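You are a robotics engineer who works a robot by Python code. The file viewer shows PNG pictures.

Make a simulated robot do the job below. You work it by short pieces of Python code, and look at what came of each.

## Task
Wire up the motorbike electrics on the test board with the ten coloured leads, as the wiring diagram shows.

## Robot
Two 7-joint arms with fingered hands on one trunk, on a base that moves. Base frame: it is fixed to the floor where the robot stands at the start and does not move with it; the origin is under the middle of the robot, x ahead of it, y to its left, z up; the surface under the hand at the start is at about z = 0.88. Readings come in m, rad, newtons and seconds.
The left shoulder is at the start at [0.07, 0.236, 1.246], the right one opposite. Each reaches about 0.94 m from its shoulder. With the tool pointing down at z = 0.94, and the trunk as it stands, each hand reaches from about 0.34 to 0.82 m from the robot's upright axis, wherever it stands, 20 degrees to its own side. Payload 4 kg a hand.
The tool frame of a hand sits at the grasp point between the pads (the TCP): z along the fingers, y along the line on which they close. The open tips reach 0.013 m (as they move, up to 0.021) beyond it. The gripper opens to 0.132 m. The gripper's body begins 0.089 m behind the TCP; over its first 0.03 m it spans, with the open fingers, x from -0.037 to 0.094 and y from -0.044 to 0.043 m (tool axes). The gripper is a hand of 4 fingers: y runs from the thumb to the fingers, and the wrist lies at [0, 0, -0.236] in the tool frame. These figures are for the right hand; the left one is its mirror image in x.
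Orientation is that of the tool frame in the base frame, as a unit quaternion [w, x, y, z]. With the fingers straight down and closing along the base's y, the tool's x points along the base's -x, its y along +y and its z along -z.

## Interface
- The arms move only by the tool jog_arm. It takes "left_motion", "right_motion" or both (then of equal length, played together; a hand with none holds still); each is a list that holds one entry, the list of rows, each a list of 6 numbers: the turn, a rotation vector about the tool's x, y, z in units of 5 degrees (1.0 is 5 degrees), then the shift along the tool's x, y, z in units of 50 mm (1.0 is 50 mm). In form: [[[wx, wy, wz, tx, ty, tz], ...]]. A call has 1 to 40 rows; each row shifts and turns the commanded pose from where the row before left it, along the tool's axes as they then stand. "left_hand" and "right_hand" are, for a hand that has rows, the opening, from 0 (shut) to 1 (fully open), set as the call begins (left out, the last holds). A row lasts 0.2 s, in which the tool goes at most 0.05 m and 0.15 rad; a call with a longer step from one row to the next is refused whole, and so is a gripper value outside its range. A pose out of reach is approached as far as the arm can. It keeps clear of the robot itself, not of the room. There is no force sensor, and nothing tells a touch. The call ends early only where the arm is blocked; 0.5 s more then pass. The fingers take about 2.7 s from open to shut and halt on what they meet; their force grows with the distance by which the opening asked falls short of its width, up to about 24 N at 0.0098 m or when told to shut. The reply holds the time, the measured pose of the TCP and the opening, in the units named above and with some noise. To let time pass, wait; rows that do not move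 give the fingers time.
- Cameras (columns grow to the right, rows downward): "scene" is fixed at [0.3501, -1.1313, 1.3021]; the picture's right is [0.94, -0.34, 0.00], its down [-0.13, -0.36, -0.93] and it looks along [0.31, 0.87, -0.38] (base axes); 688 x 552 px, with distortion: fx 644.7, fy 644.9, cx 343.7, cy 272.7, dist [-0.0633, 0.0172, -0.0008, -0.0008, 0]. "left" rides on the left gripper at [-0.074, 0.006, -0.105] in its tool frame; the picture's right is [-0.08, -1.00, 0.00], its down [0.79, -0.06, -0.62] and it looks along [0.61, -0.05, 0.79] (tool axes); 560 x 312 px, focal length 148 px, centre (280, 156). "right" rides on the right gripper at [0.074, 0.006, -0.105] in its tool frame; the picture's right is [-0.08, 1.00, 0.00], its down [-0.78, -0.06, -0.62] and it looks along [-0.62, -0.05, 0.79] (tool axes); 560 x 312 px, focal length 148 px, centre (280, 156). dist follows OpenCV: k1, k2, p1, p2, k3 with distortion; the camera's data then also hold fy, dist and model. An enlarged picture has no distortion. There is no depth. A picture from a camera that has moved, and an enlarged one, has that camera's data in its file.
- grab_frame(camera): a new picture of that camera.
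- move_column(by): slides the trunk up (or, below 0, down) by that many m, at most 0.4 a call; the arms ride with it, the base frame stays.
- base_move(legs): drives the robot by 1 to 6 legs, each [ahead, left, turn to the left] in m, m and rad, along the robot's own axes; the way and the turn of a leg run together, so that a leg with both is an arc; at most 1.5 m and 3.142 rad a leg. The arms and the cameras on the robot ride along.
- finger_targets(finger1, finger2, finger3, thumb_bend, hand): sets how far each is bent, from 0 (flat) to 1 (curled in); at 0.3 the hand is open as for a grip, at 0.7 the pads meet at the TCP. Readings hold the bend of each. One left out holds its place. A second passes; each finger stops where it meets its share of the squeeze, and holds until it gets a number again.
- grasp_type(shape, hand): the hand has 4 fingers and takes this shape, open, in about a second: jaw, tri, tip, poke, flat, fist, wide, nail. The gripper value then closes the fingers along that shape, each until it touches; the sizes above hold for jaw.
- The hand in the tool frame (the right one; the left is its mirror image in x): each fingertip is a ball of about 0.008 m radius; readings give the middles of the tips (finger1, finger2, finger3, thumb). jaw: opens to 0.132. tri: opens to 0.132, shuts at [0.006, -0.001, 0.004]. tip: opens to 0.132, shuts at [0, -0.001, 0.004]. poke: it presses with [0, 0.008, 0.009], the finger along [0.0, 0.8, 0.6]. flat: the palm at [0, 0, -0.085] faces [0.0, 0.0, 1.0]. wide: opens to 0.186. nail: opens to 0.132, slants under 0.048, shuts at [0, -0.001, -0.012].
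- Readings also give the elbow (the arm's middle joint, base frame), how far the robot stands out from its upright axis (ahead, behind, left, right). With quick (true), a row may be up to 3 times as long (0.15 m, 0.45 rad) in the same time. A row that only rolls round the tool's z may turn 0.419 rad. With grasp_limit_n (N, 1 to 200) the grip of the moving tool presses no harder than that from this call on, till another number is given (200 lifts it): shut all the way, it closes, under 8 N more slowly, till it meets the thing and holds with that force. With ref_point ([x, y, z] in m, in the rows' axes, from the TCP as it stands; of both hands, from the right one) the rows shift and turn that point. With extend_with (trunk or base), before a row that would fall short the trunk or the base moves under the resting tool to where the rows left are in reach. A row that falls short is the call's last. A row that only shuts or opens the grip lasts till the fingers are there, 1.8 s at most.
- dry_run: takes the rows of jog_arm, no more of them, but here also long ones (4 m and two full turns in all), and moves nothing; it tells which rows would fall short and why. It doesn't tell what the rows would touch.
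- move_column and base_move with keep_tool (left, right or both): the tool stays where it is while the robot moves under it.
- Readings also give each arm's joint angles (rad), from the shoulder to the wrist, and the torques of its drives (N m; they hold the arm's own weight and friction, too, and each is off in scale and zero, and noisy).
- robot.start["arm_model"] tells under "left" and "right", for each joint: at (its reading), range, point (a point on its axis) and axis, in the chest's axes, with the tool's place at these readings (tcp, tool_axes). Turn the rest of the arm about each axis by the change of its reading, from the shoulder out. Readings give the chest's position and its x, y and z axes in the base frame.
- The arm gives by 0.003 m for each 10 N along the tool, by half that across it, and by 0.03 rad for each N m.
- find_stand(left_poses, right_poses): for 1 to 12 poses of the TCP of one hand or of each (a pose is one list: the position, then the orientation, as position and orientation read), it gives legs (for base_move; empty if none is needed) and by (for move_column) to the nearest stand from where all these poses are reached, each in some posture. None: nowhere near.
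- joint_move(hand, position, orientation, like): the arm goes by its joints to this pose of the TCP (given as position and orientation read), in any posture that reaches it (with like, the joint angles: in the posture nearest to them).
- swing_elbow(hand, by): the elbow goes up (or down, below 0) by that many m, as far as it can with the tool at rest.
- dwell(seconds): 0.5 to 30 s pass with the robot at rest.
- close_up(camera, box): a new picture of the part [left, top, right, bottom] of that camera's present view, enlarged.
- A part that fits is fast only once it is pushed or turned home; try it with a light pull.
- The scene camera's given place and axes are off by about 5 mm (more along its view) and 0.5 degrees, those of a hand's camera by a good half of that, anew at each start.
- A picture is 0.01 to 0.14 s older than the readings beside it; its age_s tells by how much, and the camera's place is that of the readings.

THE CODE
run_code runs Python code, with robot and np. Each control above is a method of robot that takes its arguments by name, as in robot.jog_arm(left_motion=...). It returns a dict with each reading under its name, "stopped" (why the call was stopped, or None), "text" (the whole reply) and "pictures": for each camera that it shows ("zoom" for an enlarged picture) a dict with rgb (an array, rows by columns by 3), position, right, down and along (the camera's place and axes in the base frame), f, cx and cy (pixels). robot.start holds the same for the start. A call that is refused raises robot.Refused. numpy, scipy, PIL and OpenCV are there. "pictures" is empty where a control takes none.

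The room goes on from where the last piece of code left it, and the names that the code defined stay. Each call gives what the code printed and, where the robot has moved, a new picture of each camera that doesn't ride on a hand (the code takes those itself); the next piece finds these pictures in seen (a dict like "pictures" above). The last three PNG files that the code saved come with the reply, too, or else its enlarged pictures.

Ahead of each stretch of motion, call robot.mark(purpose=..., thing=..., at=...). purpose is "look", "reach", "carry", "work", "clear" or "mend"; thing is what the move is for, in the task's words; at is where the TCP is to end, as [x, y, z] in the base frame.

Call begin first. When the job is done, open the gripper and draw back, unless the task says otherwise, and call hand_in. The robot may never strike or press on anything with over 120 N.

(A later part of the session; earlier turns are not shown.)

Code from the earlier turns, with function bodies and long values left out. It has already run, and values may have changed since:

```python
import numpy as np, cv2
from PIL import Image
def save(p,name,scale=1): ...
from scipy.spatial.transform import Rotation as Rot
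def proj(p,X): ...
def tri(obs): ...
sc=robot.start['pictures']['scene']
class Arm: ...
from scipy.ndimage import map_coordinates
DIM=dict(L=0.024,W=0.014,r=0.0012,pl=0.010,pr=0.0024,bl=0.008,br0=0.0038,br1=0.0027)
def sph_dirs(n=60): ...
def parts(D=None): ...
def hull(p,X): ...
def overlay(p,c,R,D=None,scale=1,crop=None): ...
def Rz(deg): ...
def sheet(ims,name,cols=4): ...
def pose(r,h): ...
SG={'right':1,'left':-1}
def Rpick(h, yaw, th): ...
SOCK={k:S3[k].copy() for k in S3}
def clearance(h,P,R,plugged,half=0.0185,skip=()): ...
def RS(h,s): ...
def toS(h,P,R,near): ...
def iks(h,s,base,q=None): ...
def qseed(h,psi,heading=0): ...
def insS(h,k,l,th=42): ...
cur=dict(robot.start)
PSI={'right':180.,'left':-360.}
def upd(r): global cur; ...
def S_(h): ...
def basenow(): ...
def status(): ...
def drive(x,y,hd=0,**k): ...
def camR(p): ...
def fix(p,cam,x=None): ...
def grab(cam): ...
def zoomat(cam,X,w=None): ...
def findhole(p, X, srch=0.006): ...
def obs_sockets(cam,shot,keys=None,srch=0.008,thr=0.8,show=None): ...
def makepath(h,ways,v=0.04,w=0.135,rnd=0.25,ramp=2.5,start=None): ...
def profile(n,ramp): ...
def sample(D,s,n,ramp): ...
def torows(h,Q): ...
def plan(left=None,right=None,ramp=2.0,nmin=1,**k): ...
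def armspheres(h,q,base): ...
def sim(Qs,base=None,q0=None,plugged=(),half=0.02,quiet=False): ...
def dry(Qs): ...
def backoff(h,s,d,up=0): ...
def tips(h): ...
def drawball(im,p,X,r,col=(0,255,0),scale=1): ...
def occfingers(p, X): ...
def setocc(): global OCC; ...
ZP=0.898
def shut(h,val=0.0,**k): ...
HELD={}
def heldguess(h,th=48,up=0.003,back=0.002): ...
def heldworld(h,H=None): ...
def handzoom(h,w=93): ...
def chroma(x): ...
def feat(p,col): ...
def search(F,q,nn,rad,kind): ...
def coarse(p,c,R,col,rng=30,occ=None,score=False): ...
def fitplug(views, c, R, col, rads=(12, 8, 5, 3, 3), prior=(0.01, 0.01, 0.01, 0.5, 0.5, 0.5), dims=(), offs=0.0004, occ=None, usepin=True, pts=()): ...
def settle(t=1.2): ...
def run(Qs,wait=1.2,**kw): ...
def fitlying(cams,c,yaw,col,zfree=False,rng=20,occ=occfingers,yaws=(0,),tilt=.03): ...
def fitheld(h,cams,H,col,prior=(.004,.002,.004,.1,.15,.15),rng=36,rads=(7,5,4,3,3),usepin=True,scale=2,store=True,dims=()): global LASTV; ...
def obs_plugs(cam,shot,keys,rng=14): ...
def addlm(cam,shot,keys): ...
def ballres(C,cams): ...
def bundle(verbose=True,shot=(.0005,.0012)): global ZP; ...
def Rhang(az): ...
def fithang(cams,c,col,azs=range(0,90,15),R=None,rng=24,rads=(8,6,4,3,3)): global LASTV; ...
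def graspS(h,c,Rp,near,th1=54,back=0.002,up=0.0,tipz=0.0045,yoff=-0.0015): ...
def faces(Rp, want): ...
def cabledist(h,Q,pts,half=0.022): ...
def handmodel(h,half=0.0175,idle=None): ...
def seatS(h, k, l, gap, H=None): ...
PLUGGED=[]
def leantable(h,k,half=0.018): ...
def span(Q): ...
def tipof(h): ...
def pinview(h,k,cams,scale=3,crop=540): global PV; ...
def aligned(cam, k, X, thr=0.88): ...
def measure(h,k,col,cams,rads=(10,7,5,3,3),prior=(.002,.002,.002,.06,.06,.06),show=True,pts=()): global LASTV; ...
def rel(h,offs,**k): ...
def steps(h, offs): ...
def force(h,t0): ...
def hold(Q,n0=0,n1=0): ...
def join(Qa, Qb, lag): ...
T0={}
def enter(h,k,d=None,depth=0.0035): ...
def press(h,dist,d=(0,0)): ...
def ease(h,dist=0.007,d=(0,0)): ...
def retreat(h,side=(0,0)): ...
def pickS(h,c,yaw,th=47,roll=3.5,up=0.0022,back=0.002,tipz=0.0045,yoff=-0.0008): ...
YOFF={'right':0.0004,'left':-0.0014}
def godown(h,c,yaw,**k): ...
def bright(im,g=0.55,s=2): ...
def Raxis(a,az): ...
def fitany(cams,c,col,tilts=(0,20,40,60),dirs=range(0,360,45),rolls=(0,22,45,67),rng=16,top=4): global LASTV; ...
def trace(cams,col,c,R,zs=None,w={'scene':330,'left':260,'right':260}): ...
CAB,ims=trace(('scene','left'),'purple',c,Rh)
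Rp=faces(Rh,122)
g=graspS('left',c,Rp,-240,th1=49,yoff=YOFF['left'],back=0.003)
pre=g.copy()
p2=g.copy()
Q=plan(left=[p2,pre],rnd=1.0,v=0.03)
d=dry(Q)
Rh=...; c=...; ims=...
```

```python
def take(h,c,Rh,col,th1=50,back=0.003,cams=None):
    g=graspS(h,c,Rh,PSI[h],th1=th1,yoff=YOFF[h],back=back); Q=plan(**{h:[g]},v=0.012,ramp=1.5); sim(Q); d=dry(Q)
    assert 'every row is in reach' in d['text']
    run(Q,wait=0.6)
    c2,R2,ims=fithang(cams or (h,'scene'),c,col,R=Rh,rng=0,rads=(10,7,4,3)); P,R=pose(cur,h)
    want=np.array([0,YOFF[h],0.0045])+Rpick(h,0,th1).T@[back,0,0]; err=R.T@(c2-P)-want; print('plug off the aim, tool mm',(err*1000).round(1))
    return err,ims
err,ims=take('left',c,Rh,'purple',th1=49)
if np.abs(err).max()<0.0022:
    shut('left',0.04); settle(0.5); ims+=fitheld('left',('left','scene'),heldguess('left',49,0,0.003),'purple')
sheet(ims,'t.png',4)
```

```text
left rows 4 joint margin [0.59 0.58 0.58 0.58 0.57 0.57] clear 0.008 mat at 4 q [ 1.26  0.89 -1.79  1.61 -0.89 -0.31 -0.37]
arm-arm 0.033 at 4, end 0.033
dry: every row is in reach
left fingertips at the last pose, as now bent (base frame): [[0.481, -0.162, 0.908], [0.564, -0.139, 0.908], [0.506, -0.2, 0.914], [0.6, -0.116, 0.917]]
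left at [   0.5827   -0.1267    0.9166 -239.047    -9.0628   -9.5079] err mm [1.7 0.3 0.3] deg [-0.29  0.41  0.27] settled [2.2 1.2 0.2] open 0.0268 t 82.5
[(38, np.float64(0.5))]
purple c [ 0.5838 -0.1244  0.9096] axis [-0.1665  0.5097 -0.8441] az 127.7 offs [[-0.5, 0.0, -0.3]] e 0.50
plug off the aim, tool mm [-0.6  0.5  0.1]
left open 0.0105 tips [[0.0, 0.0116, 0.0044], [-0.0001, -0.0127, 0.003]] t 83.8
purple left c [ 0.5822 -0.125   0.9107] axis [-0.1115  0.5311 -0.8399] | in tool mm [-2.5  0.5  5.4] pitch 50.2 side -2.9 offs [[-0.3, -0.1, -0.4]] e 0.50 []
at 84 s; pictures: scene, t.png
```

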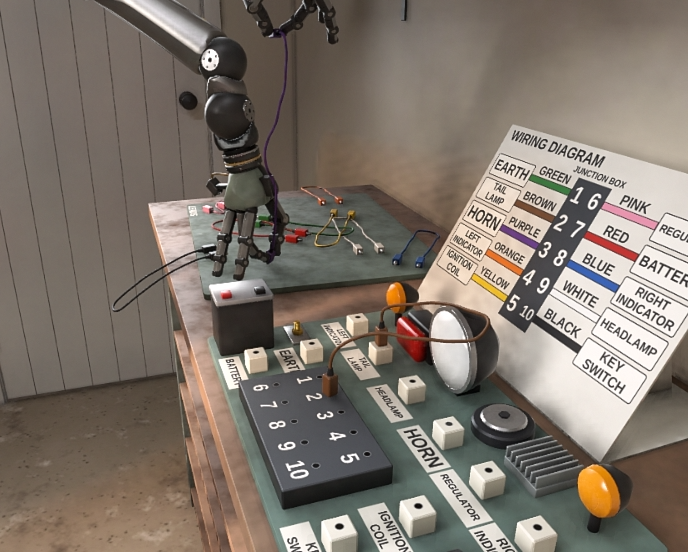

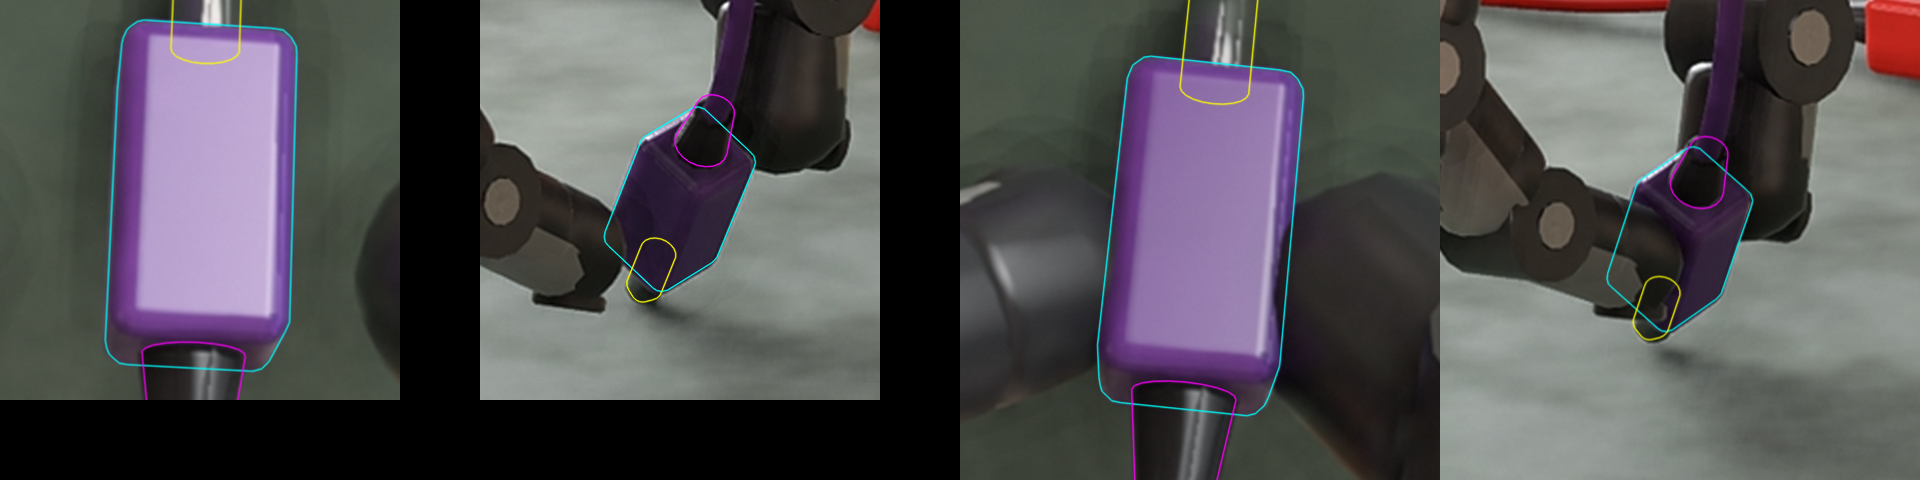

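```python
ims=fitheld('right',('right','scene'),HELD['right'],'purple',rng=20); sheet(ims,'t.png',2)
leantable('right','HORN'); leantable('left','3'); print(cur['left_bend'],cur['right_bend'])
hov=seatS('right','HORN',160,0.016); print(hov)
s=S_('left')
Q=plan(right=[[0.60,-0.27,1.25,125,20,0],[0.60,-0.48,1.17,175,-25,0],backoff('right',hov,0.02,0.07),hov],left=[s+[0,0,0.05,0,0,0],[0.57,-0.17,1.06,-242,-25,0],[0.56,-0.33,1.10,-248,-38,0],[0.555,-0.42,1.09,-250,-40,0]],rnd=1.2,v=0.04,ramp=3)
sim(Q,plugged=PLUGGED); span(Q); d=dry(Q)
```

```text
purple right c [ 0.5963 -0.1436  1.267 ] axis [-0.0924  0.9932 -0.071 ] | in tool mm [ 0.3 -0.3 10.2] pitch 42.4 side -0.2 offs [[0.2, -0.0, 0.0]] e 0.47 []
right HORN 80:-8ri 90:0jb 100:0jb 110:0jb 120:0jb 130:1jb 140:7jb 150:14 160:14 170:14 180:10 190:0sHEAD 200:-6head 210:-19head 220:-30head 230:-26head 240:-30head
left 3 80:10 90:10 100:11 110:11 120:9 130:3p2 140:-2p2 150:-8p2 160:-13p2 170:-14p2 180:-14p2 190:-8p2 200:-3p2 210:1p2 220:5p2 230:8p2 240:10
[0.09, 0.68, 0.12, 0.67] [0.23, 0.68, 0.23, 0.67]
[  0.6277  -0.6628   0.9521 200.7877 -47.5885  -0.3371]
left rows 24 joint margin [0.6  0.56 0.5  0.46 0.46 0.48 0.51 0.55 0.56 0.55 0.56 0.58 0.59 0.59] clear 0.004 mat at 0 q [ 1.25  0.74 -1.47  1.92 -0.83 -0.17 -0.2 ]
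right rows 24 joint margin [0.17 0.15 0.08 0.09 0.14 0.25 0.33 0.38 0.38 0.33 0.33 0.42 0.53 0.53] clear 0.030 board at 24 q [ 1.22  1.01 -2.03  1.78  0.04 -0.45 -0.03]
arm-arm 0.029 at 0, end 0.188
span [0.34 0.34 0.33 0.31 0.3  0.28 0.27 0.26 0.25 0.24 0.23 0.23 0.22 0.22 0.22 0.22 0.23 0.24 0.25 0.26 0.28 0.28 0.29 0.29 0.29]
dry: every row is in reach
left fingertips at the last pose, as now bent (base frame): [[0.458, -0.434, 1.079], [0.543, -0.428, 1.088], [0.473, -0.468, 1.107], [0.566, -0.419, 1.089]]
right fingertips at the last pose, as now bent (base frame): [[0.586, -0.592, 0.936], [0.628, -0.65, 0.95], [0.615, -0.58, 0.969], [0.636, -0.675, 0.952]]
at 84 s; pictures: scene, t.png
```

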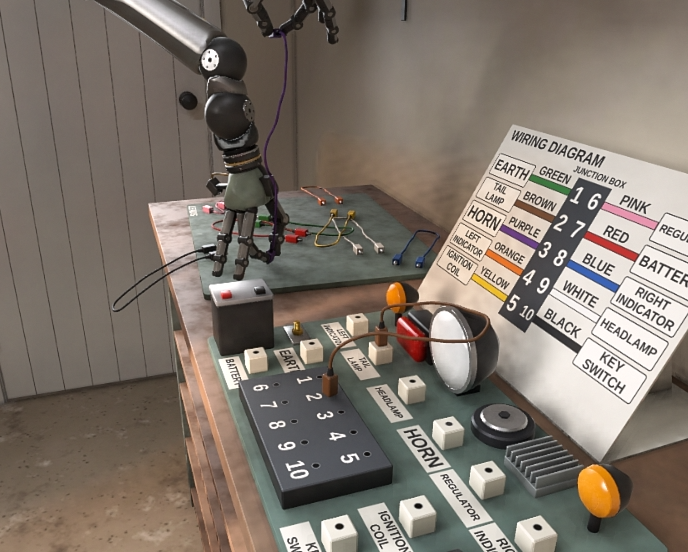

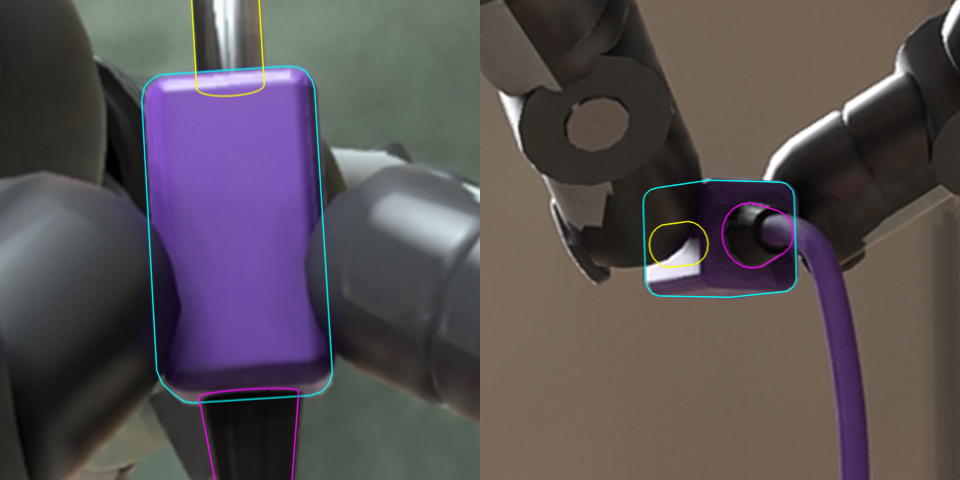

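```python
hov=seatS('right','HORN',152,0.016)
robot.mark(purpose='carry',thing='purple lead to the horn socket',at=[float(x) for x in seatS('right','HORN',152,0)[:3]])
Q=plan(right=[[0.60,-0.27,1.25,125,20,0],[0.60,-0.50,1.17,178,-25,0],backoff('right',hov,0.02,0.07),hov],left=[s+[0,0,0.05,0,0,0],[0.57,-0.17,1.07,-242,-25,0],[0.56,-0.34,1.11,-248,-38,0],[0.555,-0.46,1.08,-250,-40,0]],rnd=1.2,v=0.04,ramp=3)
sim(Q,plugged=PLUGGED); r=run(Q)
measure('right','HORN','purple',('right','scene','left'),rads=(14,10,7,5,3,3),prior=(.002,.002,.002,.06,.1,.06)); save(grab('right'),'r.png',2)
```

```text
left rows 24 joint margin [0.6  0.56 0.49 0.45 0.45 0.47 0.51 0.55 0.55 0.55 0.58 0.62 0.64 0.64] clear 0.004 mat at 0 q [ 1.25  0.63 -1.49  1.87 -0.82 -0.22 -0.17]
right rows 24 joint margin [0.17 0.15 0.08 0.09 0.15 0.27 0.34 0.39 0.39 0.34 0.37 0.46 0.56 0.56] clear 0.025 jb at 24 q [ 1.21  1.03 -2.    1.74  0.01 -0.28 -0.13]
arm-arm 0.029 at 0, end 0.153
left at [   0.5535   -0.4596    1.0789 -249.9951  -39.9581   -0.2872] err mm [-1.5  0.4 -1.1] deg [ 0.    0.04 -0.29] settled [ 1.7  1.9 -1.3] open 0.0106 t 89.9
right at [  0.6275  -0.6621   0.954  208.6769 -47.543   -0.5808] err mm [-0.7  1.7  1.9] deg [-0.11  0.05 -0.24] settled [-1.2 -0.3 -0.8] open 0.008 t 89.9
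   right hole 0.94 [ 0.2 -0.3  0.3]
   scene hole 0.90 [-0.1 -0.  -0.1]
right HORN tip-hole mm [0.7 1.9 7.6] axis [ 0.004 -0.047 -0.999] gap 17.4 | in tool [-0.6  0.1 11.9] pitch 41.3 side -2.9 e 0.46
at 90 s; pictures: scene, m.png, r.png
```

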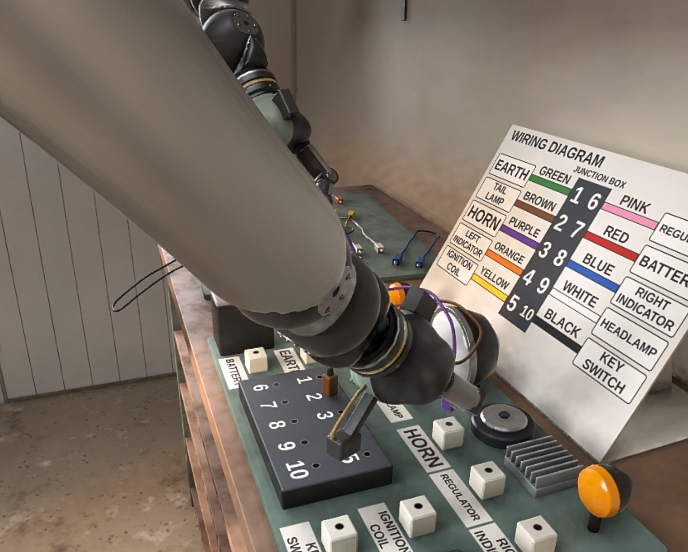

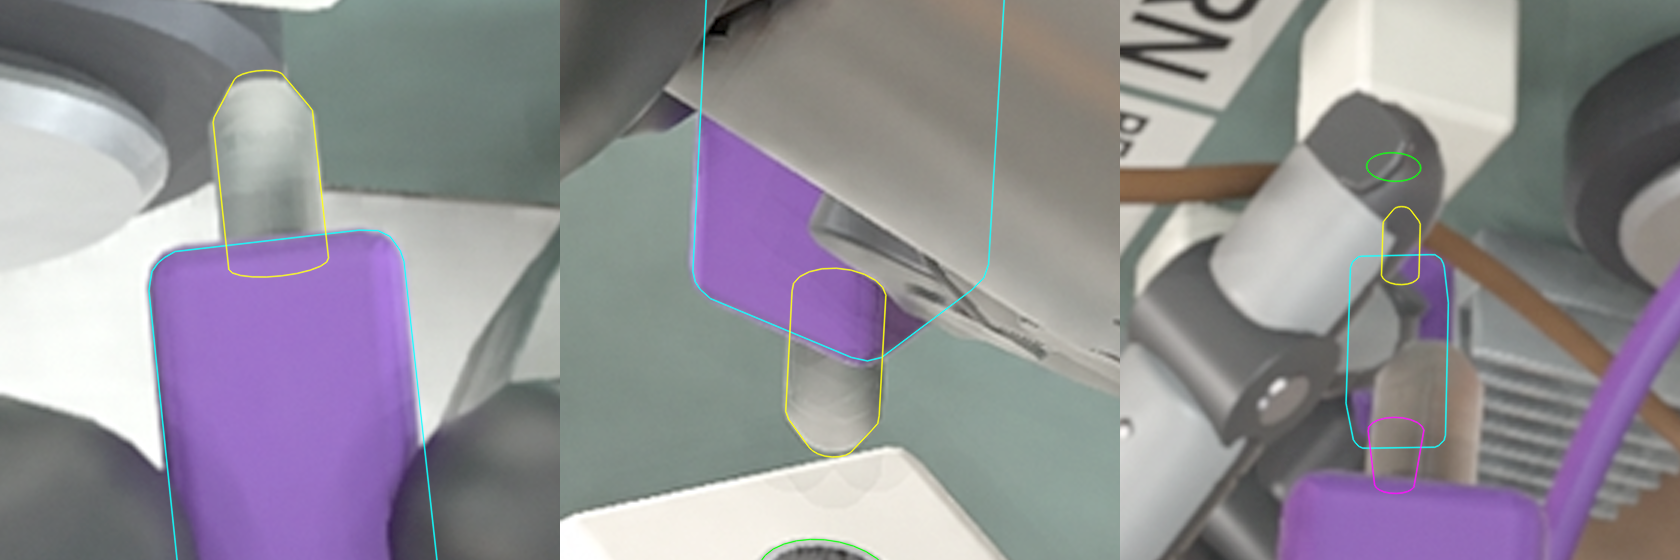

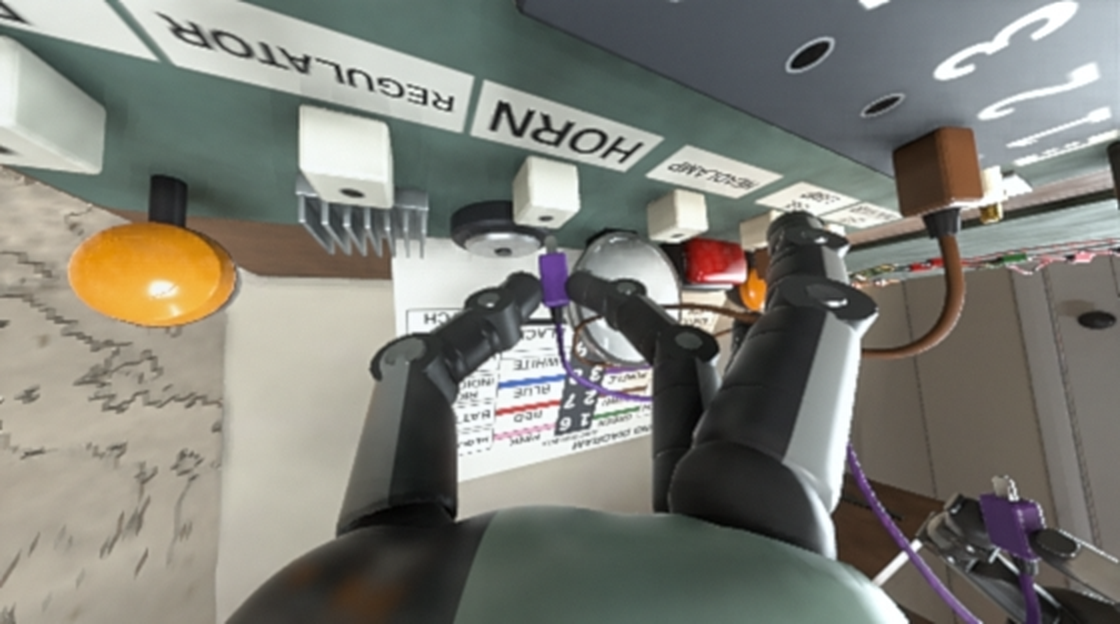

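```python
def enter(h,k,depth=0.0035,d=(0,0)):
    s=S_(h); ct,Rp=HELD[h]; u=heldworld(h)[1][:,2]; l=360-SG[h]*(np.degrees(np.arctan2(u[1],u[0]))+360*np.round((s[3]-np.degrees(np.arctan2(u[1],u[0])))/360))
    e=tipof(h)-SOCK[k]; T0[h]=np.array(cur[h+'_joint torques']); dd=np.r_[d,0,0,0,0]
    robot.mark(purpose='work',thing='plug into socket '+k,at=[float(x) for x in seatS(h,k,l,0)[:3]])
    top=seatS(h,k,l,DIM['pl']+0.001)+dd; mid=(s+top)/2; mid[:2]=s[:2]+0.7*(top-s)[:2]; mid[3:]=s[3:]+0.7*(top-s)[3:]
    Q=np.array([s,mid,top,top-[0,0,0.001+depth/2,0,0,0],top-[0,0,0.001+depth,0,0,0]])
    r=run({h:Q},wait=0.5); print('force',force(h,T0[h]))
enter('right','HORN')
measure('right','HORN','purple',('right','scene'),rads=(14,10,7,5,3,3),prior=(.002,.002,.002,.06,.1,.06));
```

```text
right at [  0.6283  -0.667    0.9431 206.6049 -48.4177  -3.8   ] err mm [ 1.4 -1.6  0.4] deg [0.73 0.15 0.52] settled [-0.4 -0.8 -0.4] open 0.0074 t 91.5
force [ 4.7  0.6 -7.9]
right HORN tip-hole mm [ 1.7  0.5 -3.4] axis [-0.021  0.042 -0.999] gap 6.4 | in tool [-1.2  0.8 12.9] pitch 41.6 side 0.2 e 0.48
at 92 s; pictures: scene, m.png
```

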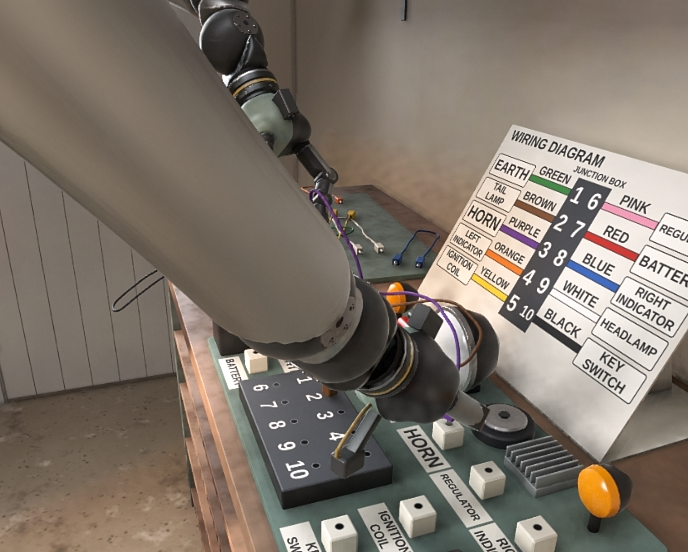

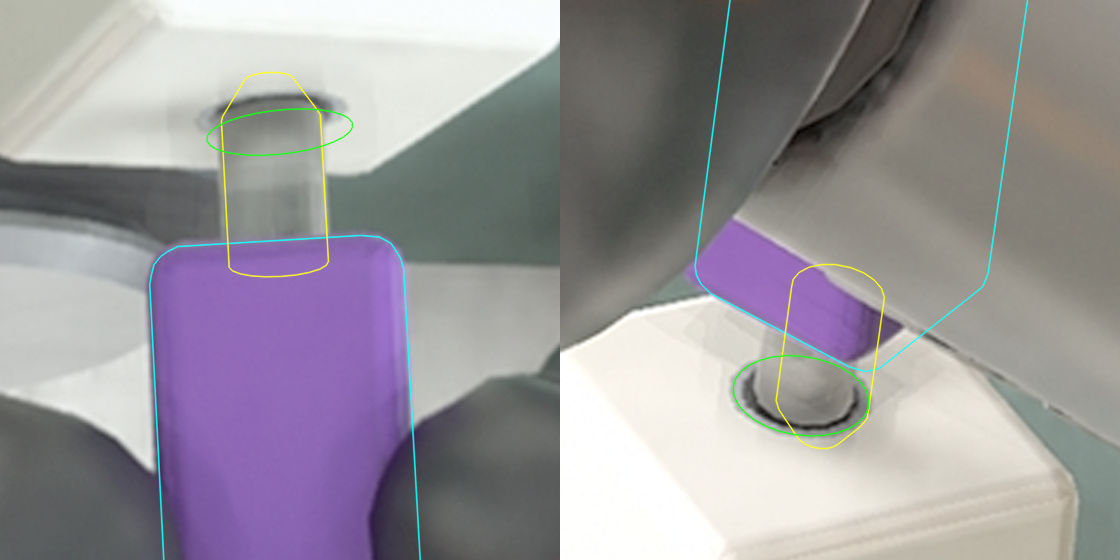

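```python
def press(h,dist,fwd=0.0):
    d=-Rz(S_(h)[3])[:2,0]*fwd; n=int(np.ceil(dist/0.003)); z0=S_(h)[2]
    r=run(steps(h,[np.r_[d*(i+1)/n,-dist*(i+1)/n] for i in range(n)]+[np.r_[d,-dist]]),wait=0.5); print('force',force(h,T0[h]),'dz %.1f'%((S_(h)[2]-z0)*1000))
def seatview(h,k,name='m.png'):
    ims=[bright(zoomat(h,SOCK[k]+[0,0,0.008],130)['rgb'],0.75,2)]
    for cam in('scene','left' if h=='right' else 'right'):
        p=zoomat(cam,SOCK[k]+[0,0,0.008]); q=proj(p,SOCK[k]+[0,0,0.008])[0]; ims.append(bright(cv2.getRectSubPix(p['rgb'],(312,312),(float(q[0]),float(q[1]))),0.75,1))
    Image.fromarray(np.hstack([ims[0],np.vstack(ims[1:])])).save(name)
press('right',0.0135,0.0012); seatview('right','HORN')
```

```text
right at [  0.6287  -0.6666   0.9304 206.5693 -48.5424  -3.7726] err mm [-0.7 -0.   0.8] deg [-0.04 -0.12  0.03] settled [-0.9 -1.   0.1] open 0.0071 t 93.5
force [ 5.2  1.4 -8.8] dz -12.7
at 94 s; pictures: scene, m.png
```

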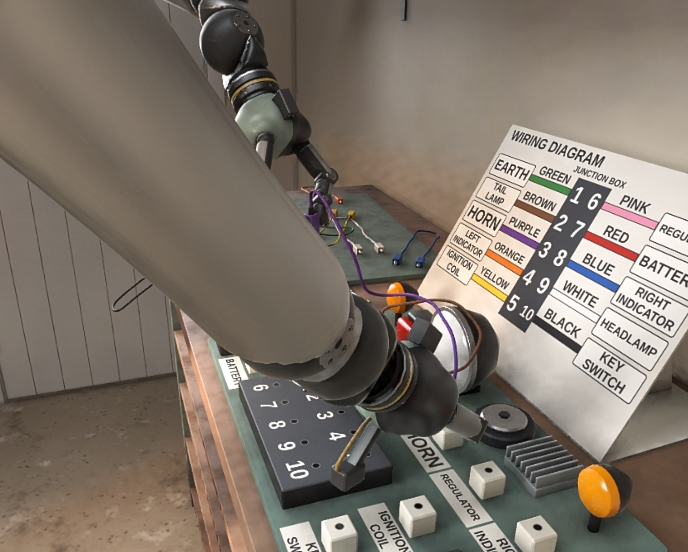

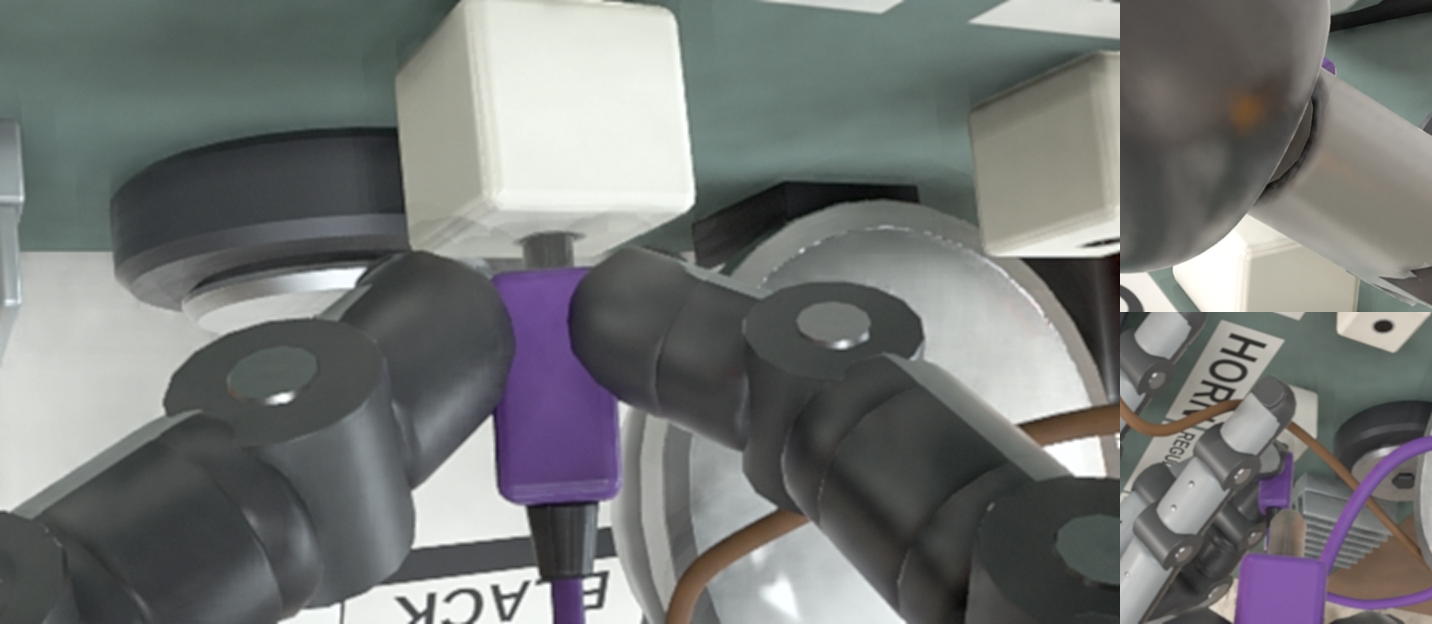

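```python
def regrip(h,k,gap,op=0.14):
    robot.mark(purpose='mend',thing='plug in socket '+k,at=[float(x) for x in SOCK[k]+[0,0,gap+0.018]])
    shut(h,op); settle(0.3); P,R=pose(cur,h)
    d=SOCK[k]+[0,0,gap+DIM['L']/2+0.003]-(P+R@[0,YOFF[h],0.0045]); print('shift',d)
    y=R[:,1].copy(); d-=y*(d@y)*0.5
    run(steps(h,[d*[0.2,0.2,0.45],d*[0.7,0.7,0.85],d]),wait=0.5)
regrip('right','HORN',0.0044); seatview('right','HORN')
P,R=pose(cur,'right'); H=(R.T@(SOCK['HORN']+[0,0,0.0163]-P),R.T@Rhang(207))
ims=fitheld('right',('right','scene'),H,'purple',rng=25,usepin=False); sheet(ims,'t.png',2)
```

```text
right open 0.0201 tips [[0.0003, 0.0169, 0.005], [-0.0002, -0.0194, 0.0032]] t 94.9
shift [0.0026 0.0037 0.0111]
right at [  0.6321  -0.6625   0.9394 206.2969 -48.3935  -3.9631] err mm [-0.5  1.2  0.1] deg [ 0.06 -0.07  0.03] settled [-1.6  0.7  0.1] open 0.0201 t 96.2
purple right c [ 0.6354 -0.6595  0.9322] axis [ 0.007   0.0544 -0.9985] | in tool mm [2.6 0.6 8.1] pitch 43.4 side -0.1 offs [[0.2, -0.3, -0.2]] e 0.38 []
at 96 s; pictures: scene, m.png, t.png
```

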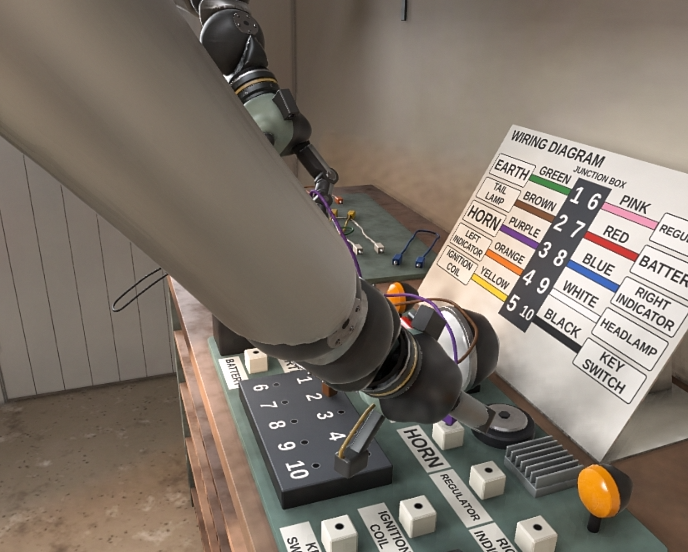

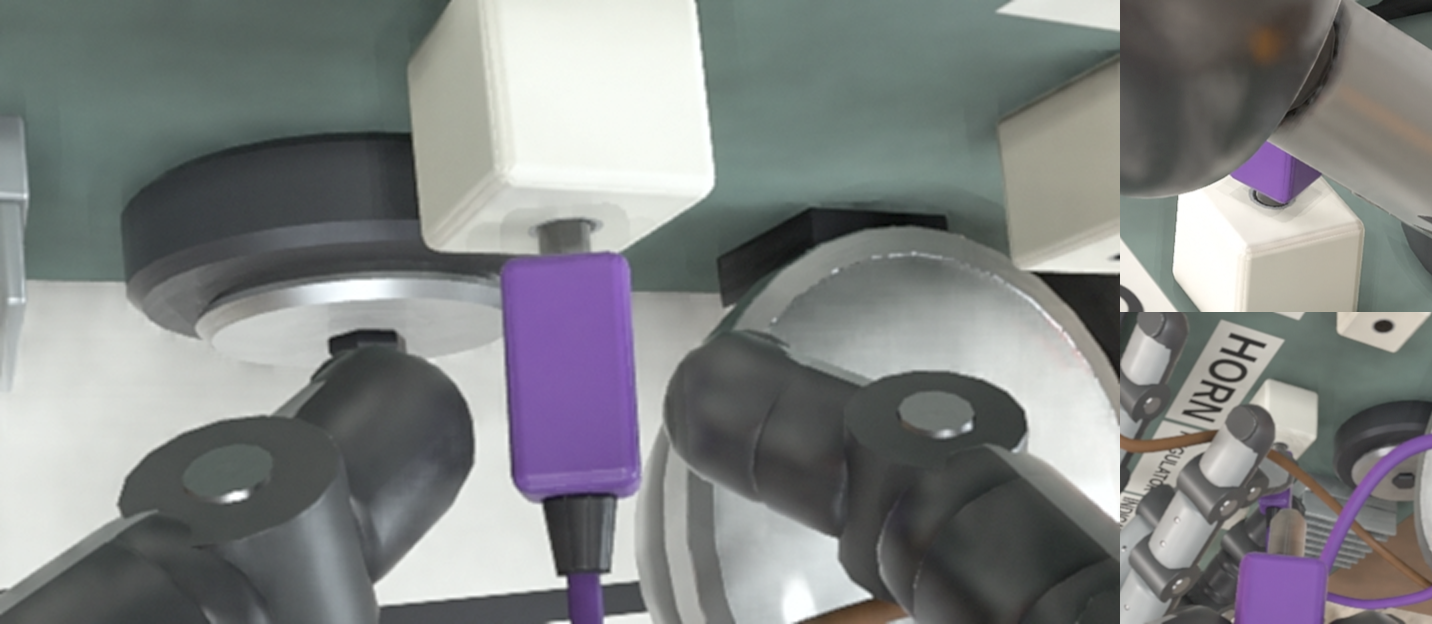

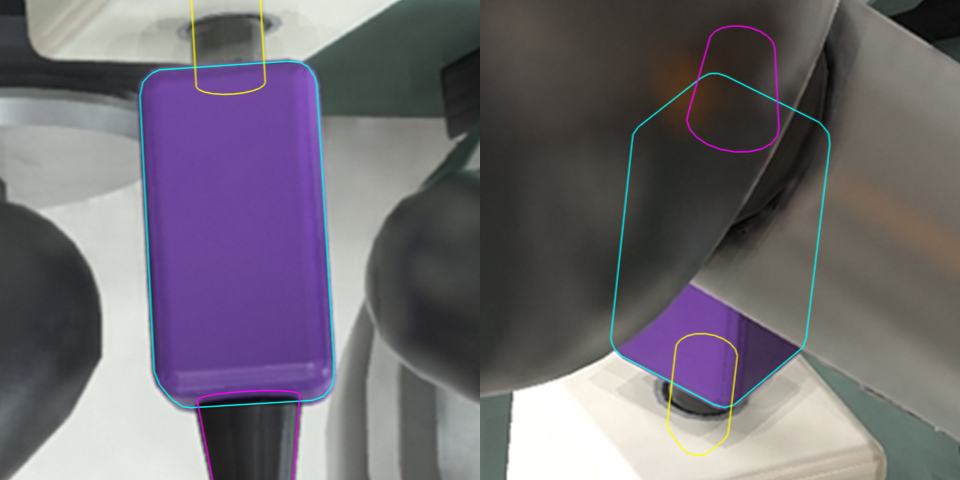

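```python
robot.mark(purpose='work',thing='purple plug into the horn socket',at=[float(x) for x in S_('right')[:3]-[0,0,0.004]])
shut('right',0.0); settle(0.3)
press('right',0.0105,0.0003); seatview('right','HORN')
```

```text
right open 0.0086 tips [[0.0004, 0.0114, 0.0056], [-0.0005, -0.0137, 0.0028]] t 97.3
right at [  0.6342  -0.6626   0.9335 206.3453 -48.6744  -3.9627] err mm [ 1.8 -0.8  5.1] deg [-0.   -0.3   0.04] settled [-0.9  0.  -1.2] open 0.0094 t 98.9
force [  5.    0.5 -13.5] dz -5.4
at 99 s; pictures: scene, m.png
```

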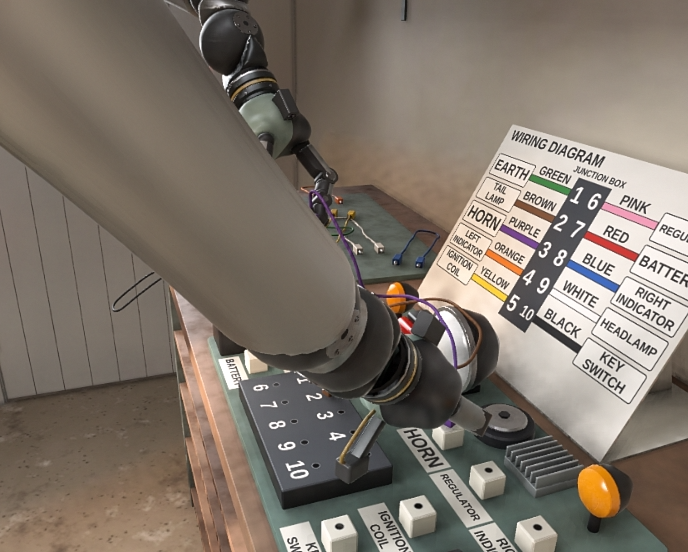

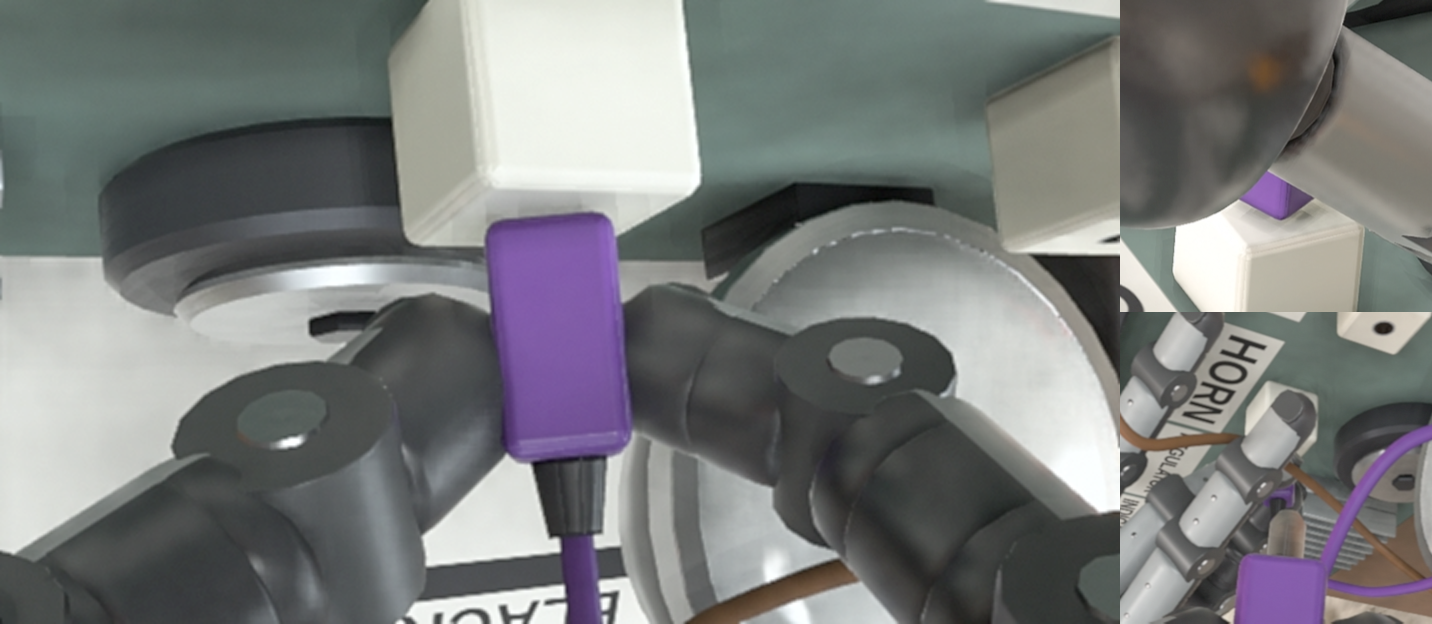

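```python
def los(h,s,X,q=None):
    HM=handmodel(h,0.02); W=np.c_[HM[:,:3]@RS(h,s).T+s[:3],HM[:,3]]
    if q is not None: W=np.vstack([W,armspheres(h,q,basenow())])
    o=np.array(sc['position']); d=X-o; L=np.linalg.norm(d); d/=L; v=W[:,:3]-o; t=v@d
    return round(float((np.linalg.norm(v-t[:,None]*d,axis=1)-W[:,3])[t<L].min()),3)
ease('right',0.007); seatview('right','HORN')
robot.mark(purpose='clear',thing='purple plug in the horn socket',at=[0.62,-0.82,1.12])
shut('right',0.17); settle(0.2); PLUGGED.append('HORN')
ims=fitheld('left',('left','scene'),HELD['left'],'purple',rng=20); sheet(ims,'t.png',2)
leantable('left','3')
hov=seatS('left','3',108,0.016); rw=np.array([0.62,-0.82,1.12,215,-30,0])
Q=join(plan(right=retreat('right',(0,-0.03))+[rw],rnd=0.6,v=0.035,ramp=3),plan(left=[backoff('left',hov,0.0,0.075),hov],rnd=0.8,v=0.03,ramp=3),5)
q=sim(Q,plugged=PLUGGED); d=dry(Q); print(los('right',rw,SOCK['3'],q['right']),los('left',hov,SOCK['3']+[0,0,.008],q['left']))
```

```text
right at [  0.6342  -0.6628   0.9352 206.3316 -48.2329  -4.128 ] err mm [ 0.1 -0.2 -5.3] deg [-0.01  0.44 -0.17] settled [ 0.8 -0.1  0.5] open 0.0092 t 100.3
force [ 5.2 -0.5  2.2] dz 1.7
right open 0.0244 tips [[0.0001, 0.0189, 0.0047], [0.0002, -0.0209, 0.0029]] t 102.2
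purple left c [ 0.5555 -0.4643  1.0723] axis [ 0.0469  0.0185 -0.9987] | in tool mm [-1.8  0.5  6.7] pitch 50.1 side -2.8 offs [[0.0, 0.0, 0.0]] e 0.31 []
left 3 80:2jb 90:2jb 100:2jb 110:2jb 120:2jb 130:2jb 140:-2p2 150:-9p2 160:-13p2 170:-13p2 180:-13p2 190:-7p2 200:-2p2 210:2p2 220:6p2 230:10 240:11
left rows 16 joint margin [0.63 0.63 0.63 0.63 0.64 0.64 0.64 0.67 0.71 0.73 0.73 0.72 0.66 0.63 0.62 0.61 0.61 0.61] clear 0.018 jb at 16 q [ 1.07  0.21 -1.62  1.4  -0.62 -0.22 -0.36]
right rows 16 joint margin [0.49 0.54 0.59 0.64 0.62 0.56 0.54 0.59 0.67 0.61 0.53 0.5  0.49 0.49 0.49 0.49 0.48 0.48] clear 0.001 pHORN at 0 q [ 1.45  1.28 -1.54  1.68 -0.98  0.07 -0.21]
arm-arm 0.116 at 5, end 0.159
dry: every row is in reach
left fingertips at the last pose, as now bent (base frame): [[0.458, -0.611, 0.94], [0.527, -0.609, 0.952], [0.46, -0.644, 0.974], [0.551, -0.601, 0.952]]
right fingertips at the last pose, as now bent (base frame): [[0.54, -0.751, 1.118], [0.611, -0.803, 1.115], [0.573, -0.728, 1.141], [0.633, -0.836, 1.117]]
0.074 0.013
at 102 s; pictures: scene, m.png, t.png
```

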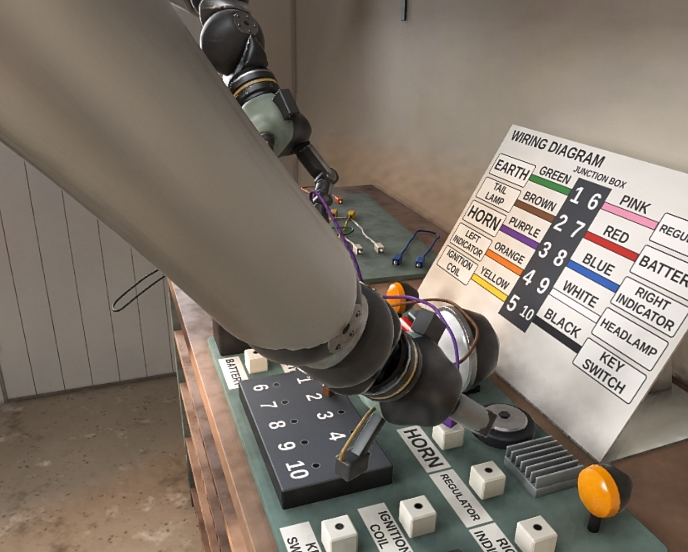

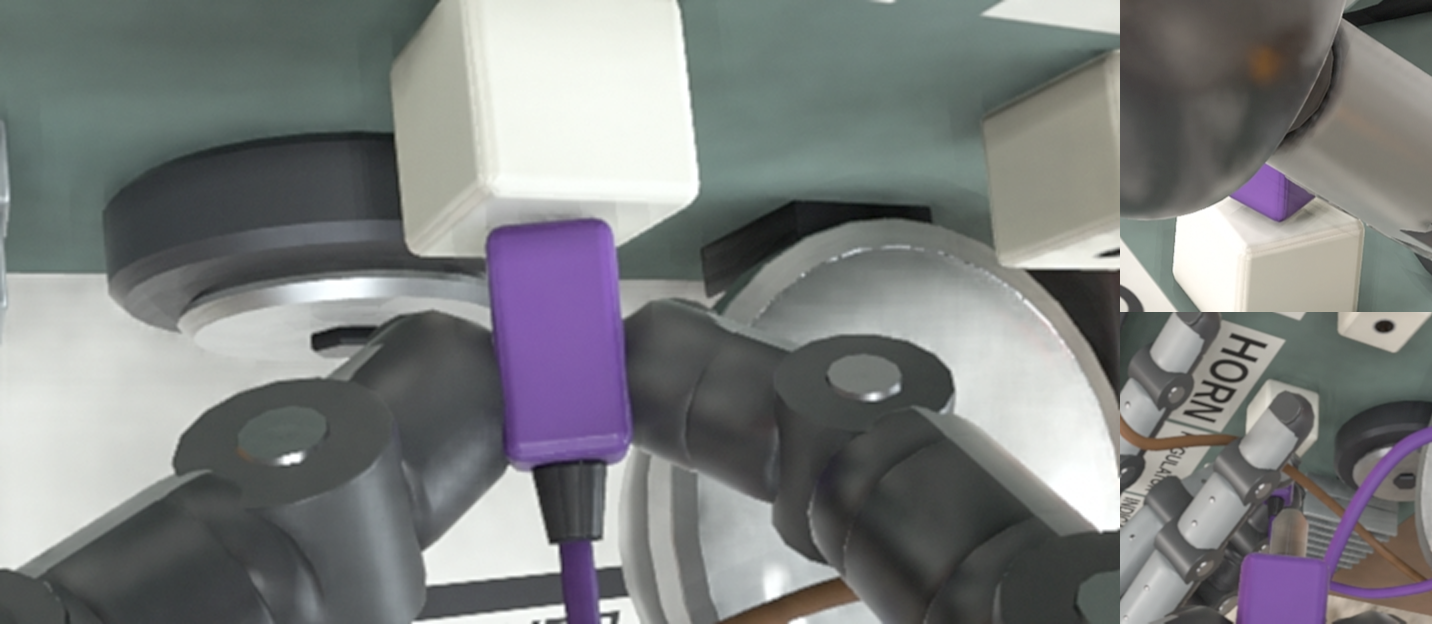

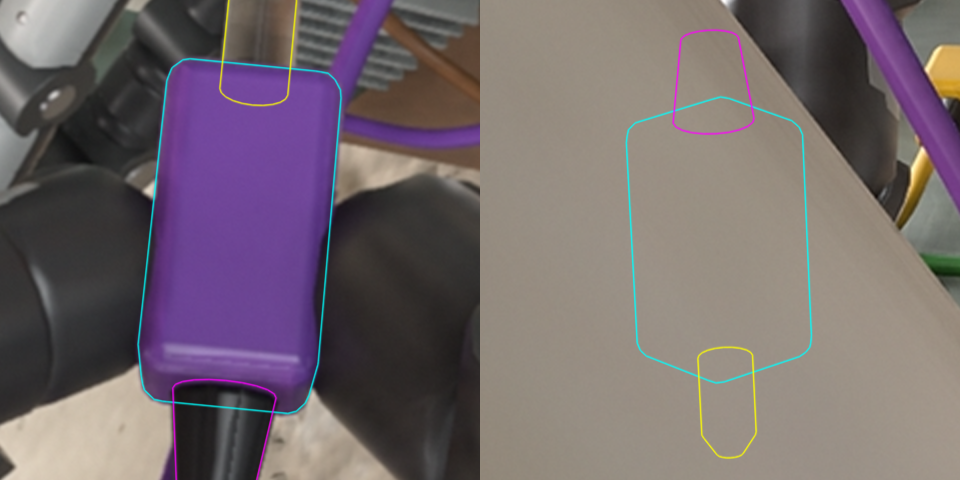

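```python
DIM.update(L=0.0235,W=0.0127)
robot.mark(purpose='carry',thing='purple lead to junction box socket 3',at=[float(x) for x in seatS('left','3',108,0)[:3]])
r=run(Q)
measure('left','3','purple',('left','scene','right'),rads=(14,10,7,5,3,3),prior=(.002,.002,.002,.06,.1,.06)); save(zoomat('scene',np.array([0.6,-0.6,0.97]),280),'z.png')
```

```text
right at [  0.6202  -0.8209   1.1189 214.913  -30.0183  -0.168 ] err mm [ 0.2 -0.9 -1.1] deg [-0.09 -0.02 -0.17] settled [ 0.3 -1.1  1.1] open 0.0244 t 105.9
left at [   0.5385   -0.6032    0.9531 -251.9553  -40.182     3.1116] err mm [-1.1 -0.7  1.8] deg [-0.32 -0.35 -0.51] settled [ 1.  -0.5 -1.3] open 0.0106 t 105.9
   left hole 0.98 [-0.9 -0.7  0.6]
   scene hole 0.96 [ 0. -0. -0.]
   right hole 0.92 [-1.3 -0.  -0.1]
left 3 tip-hole mm [-1.8 -0.9  9. ] axis [ 0.015 -0.022 -1.   ] gap 18.8 | in tool [-1.6  1.5  5.7] pitch 51.3 side -2.8 e 0.58
at 106 s; pictures: scene, m.png, z.png
```

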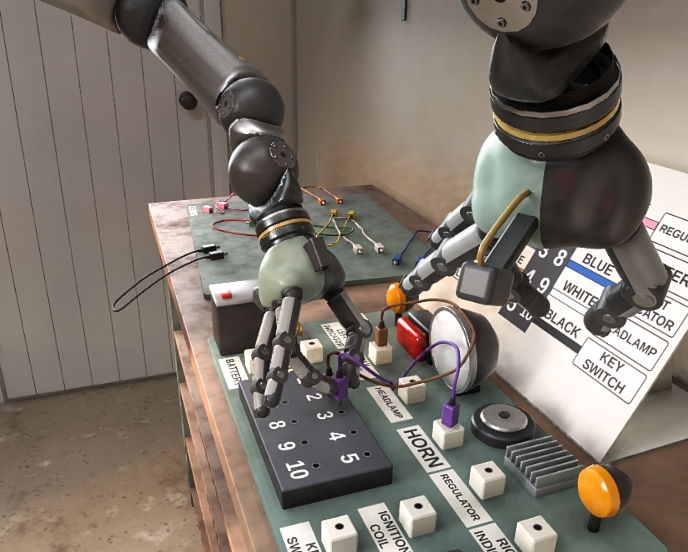

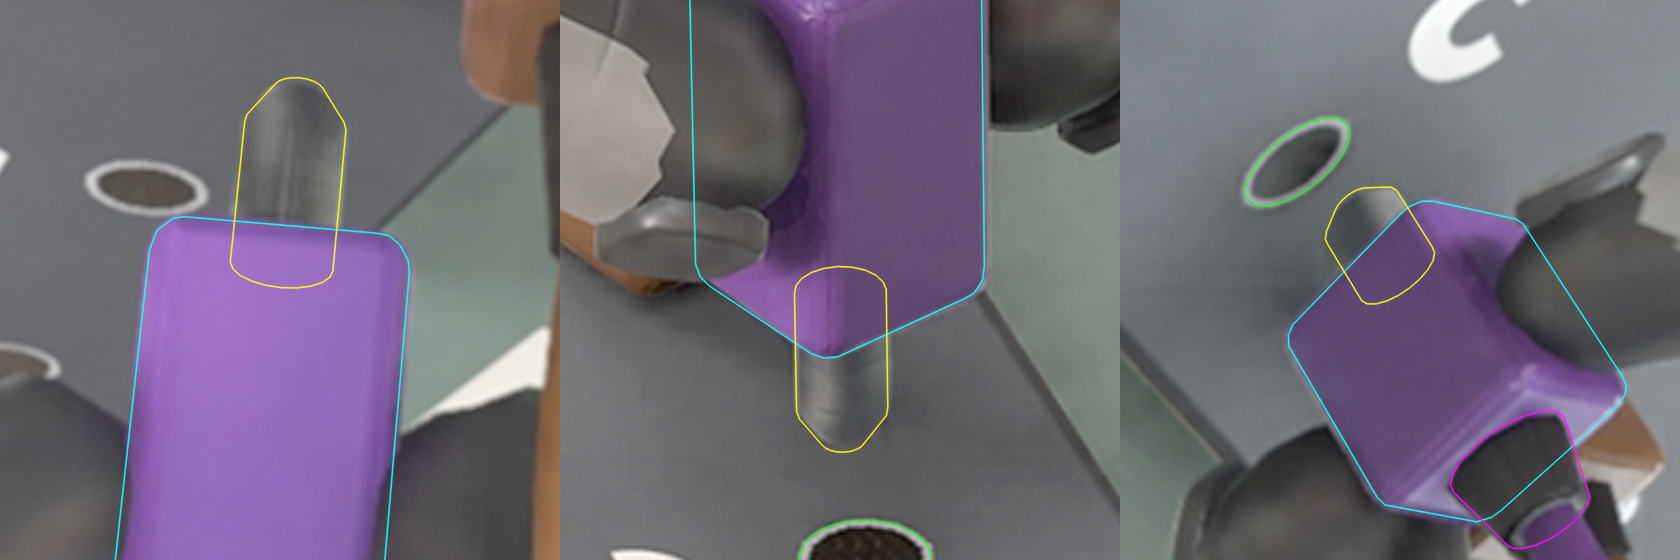

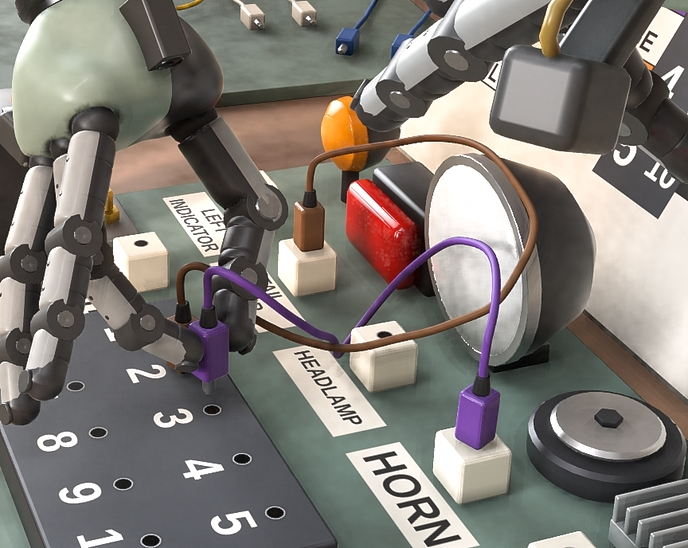

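```python
enter('left','3')
measure('left','3','purple',('left','scene','right'),rads=(14,10,7,5,3,3),prior=(.002,.002,.002,.06,.1,.06));
```

```text
left at [   0.5413   -0.603     0.9426 -251.4878  -38.5458    3.8389] err mm [ 0.7 -0.1  2. ] deg [0.14 0.14 0.2 ] settled [ 0.7 -0.5 -0.1] open 0.0107 t 107.1
force [ 0.7 -1.6 -4.5]
left 3 tip-hole mm [ 0.8  0.8 -2. ] axis [-0.013  0.001 -1.   ] gap 7.8 | in tool [-2.5  0.9  5.7] pitch 51.1 side -2.3 e 0.67
at 107 s; pictures: scene, m.png
```

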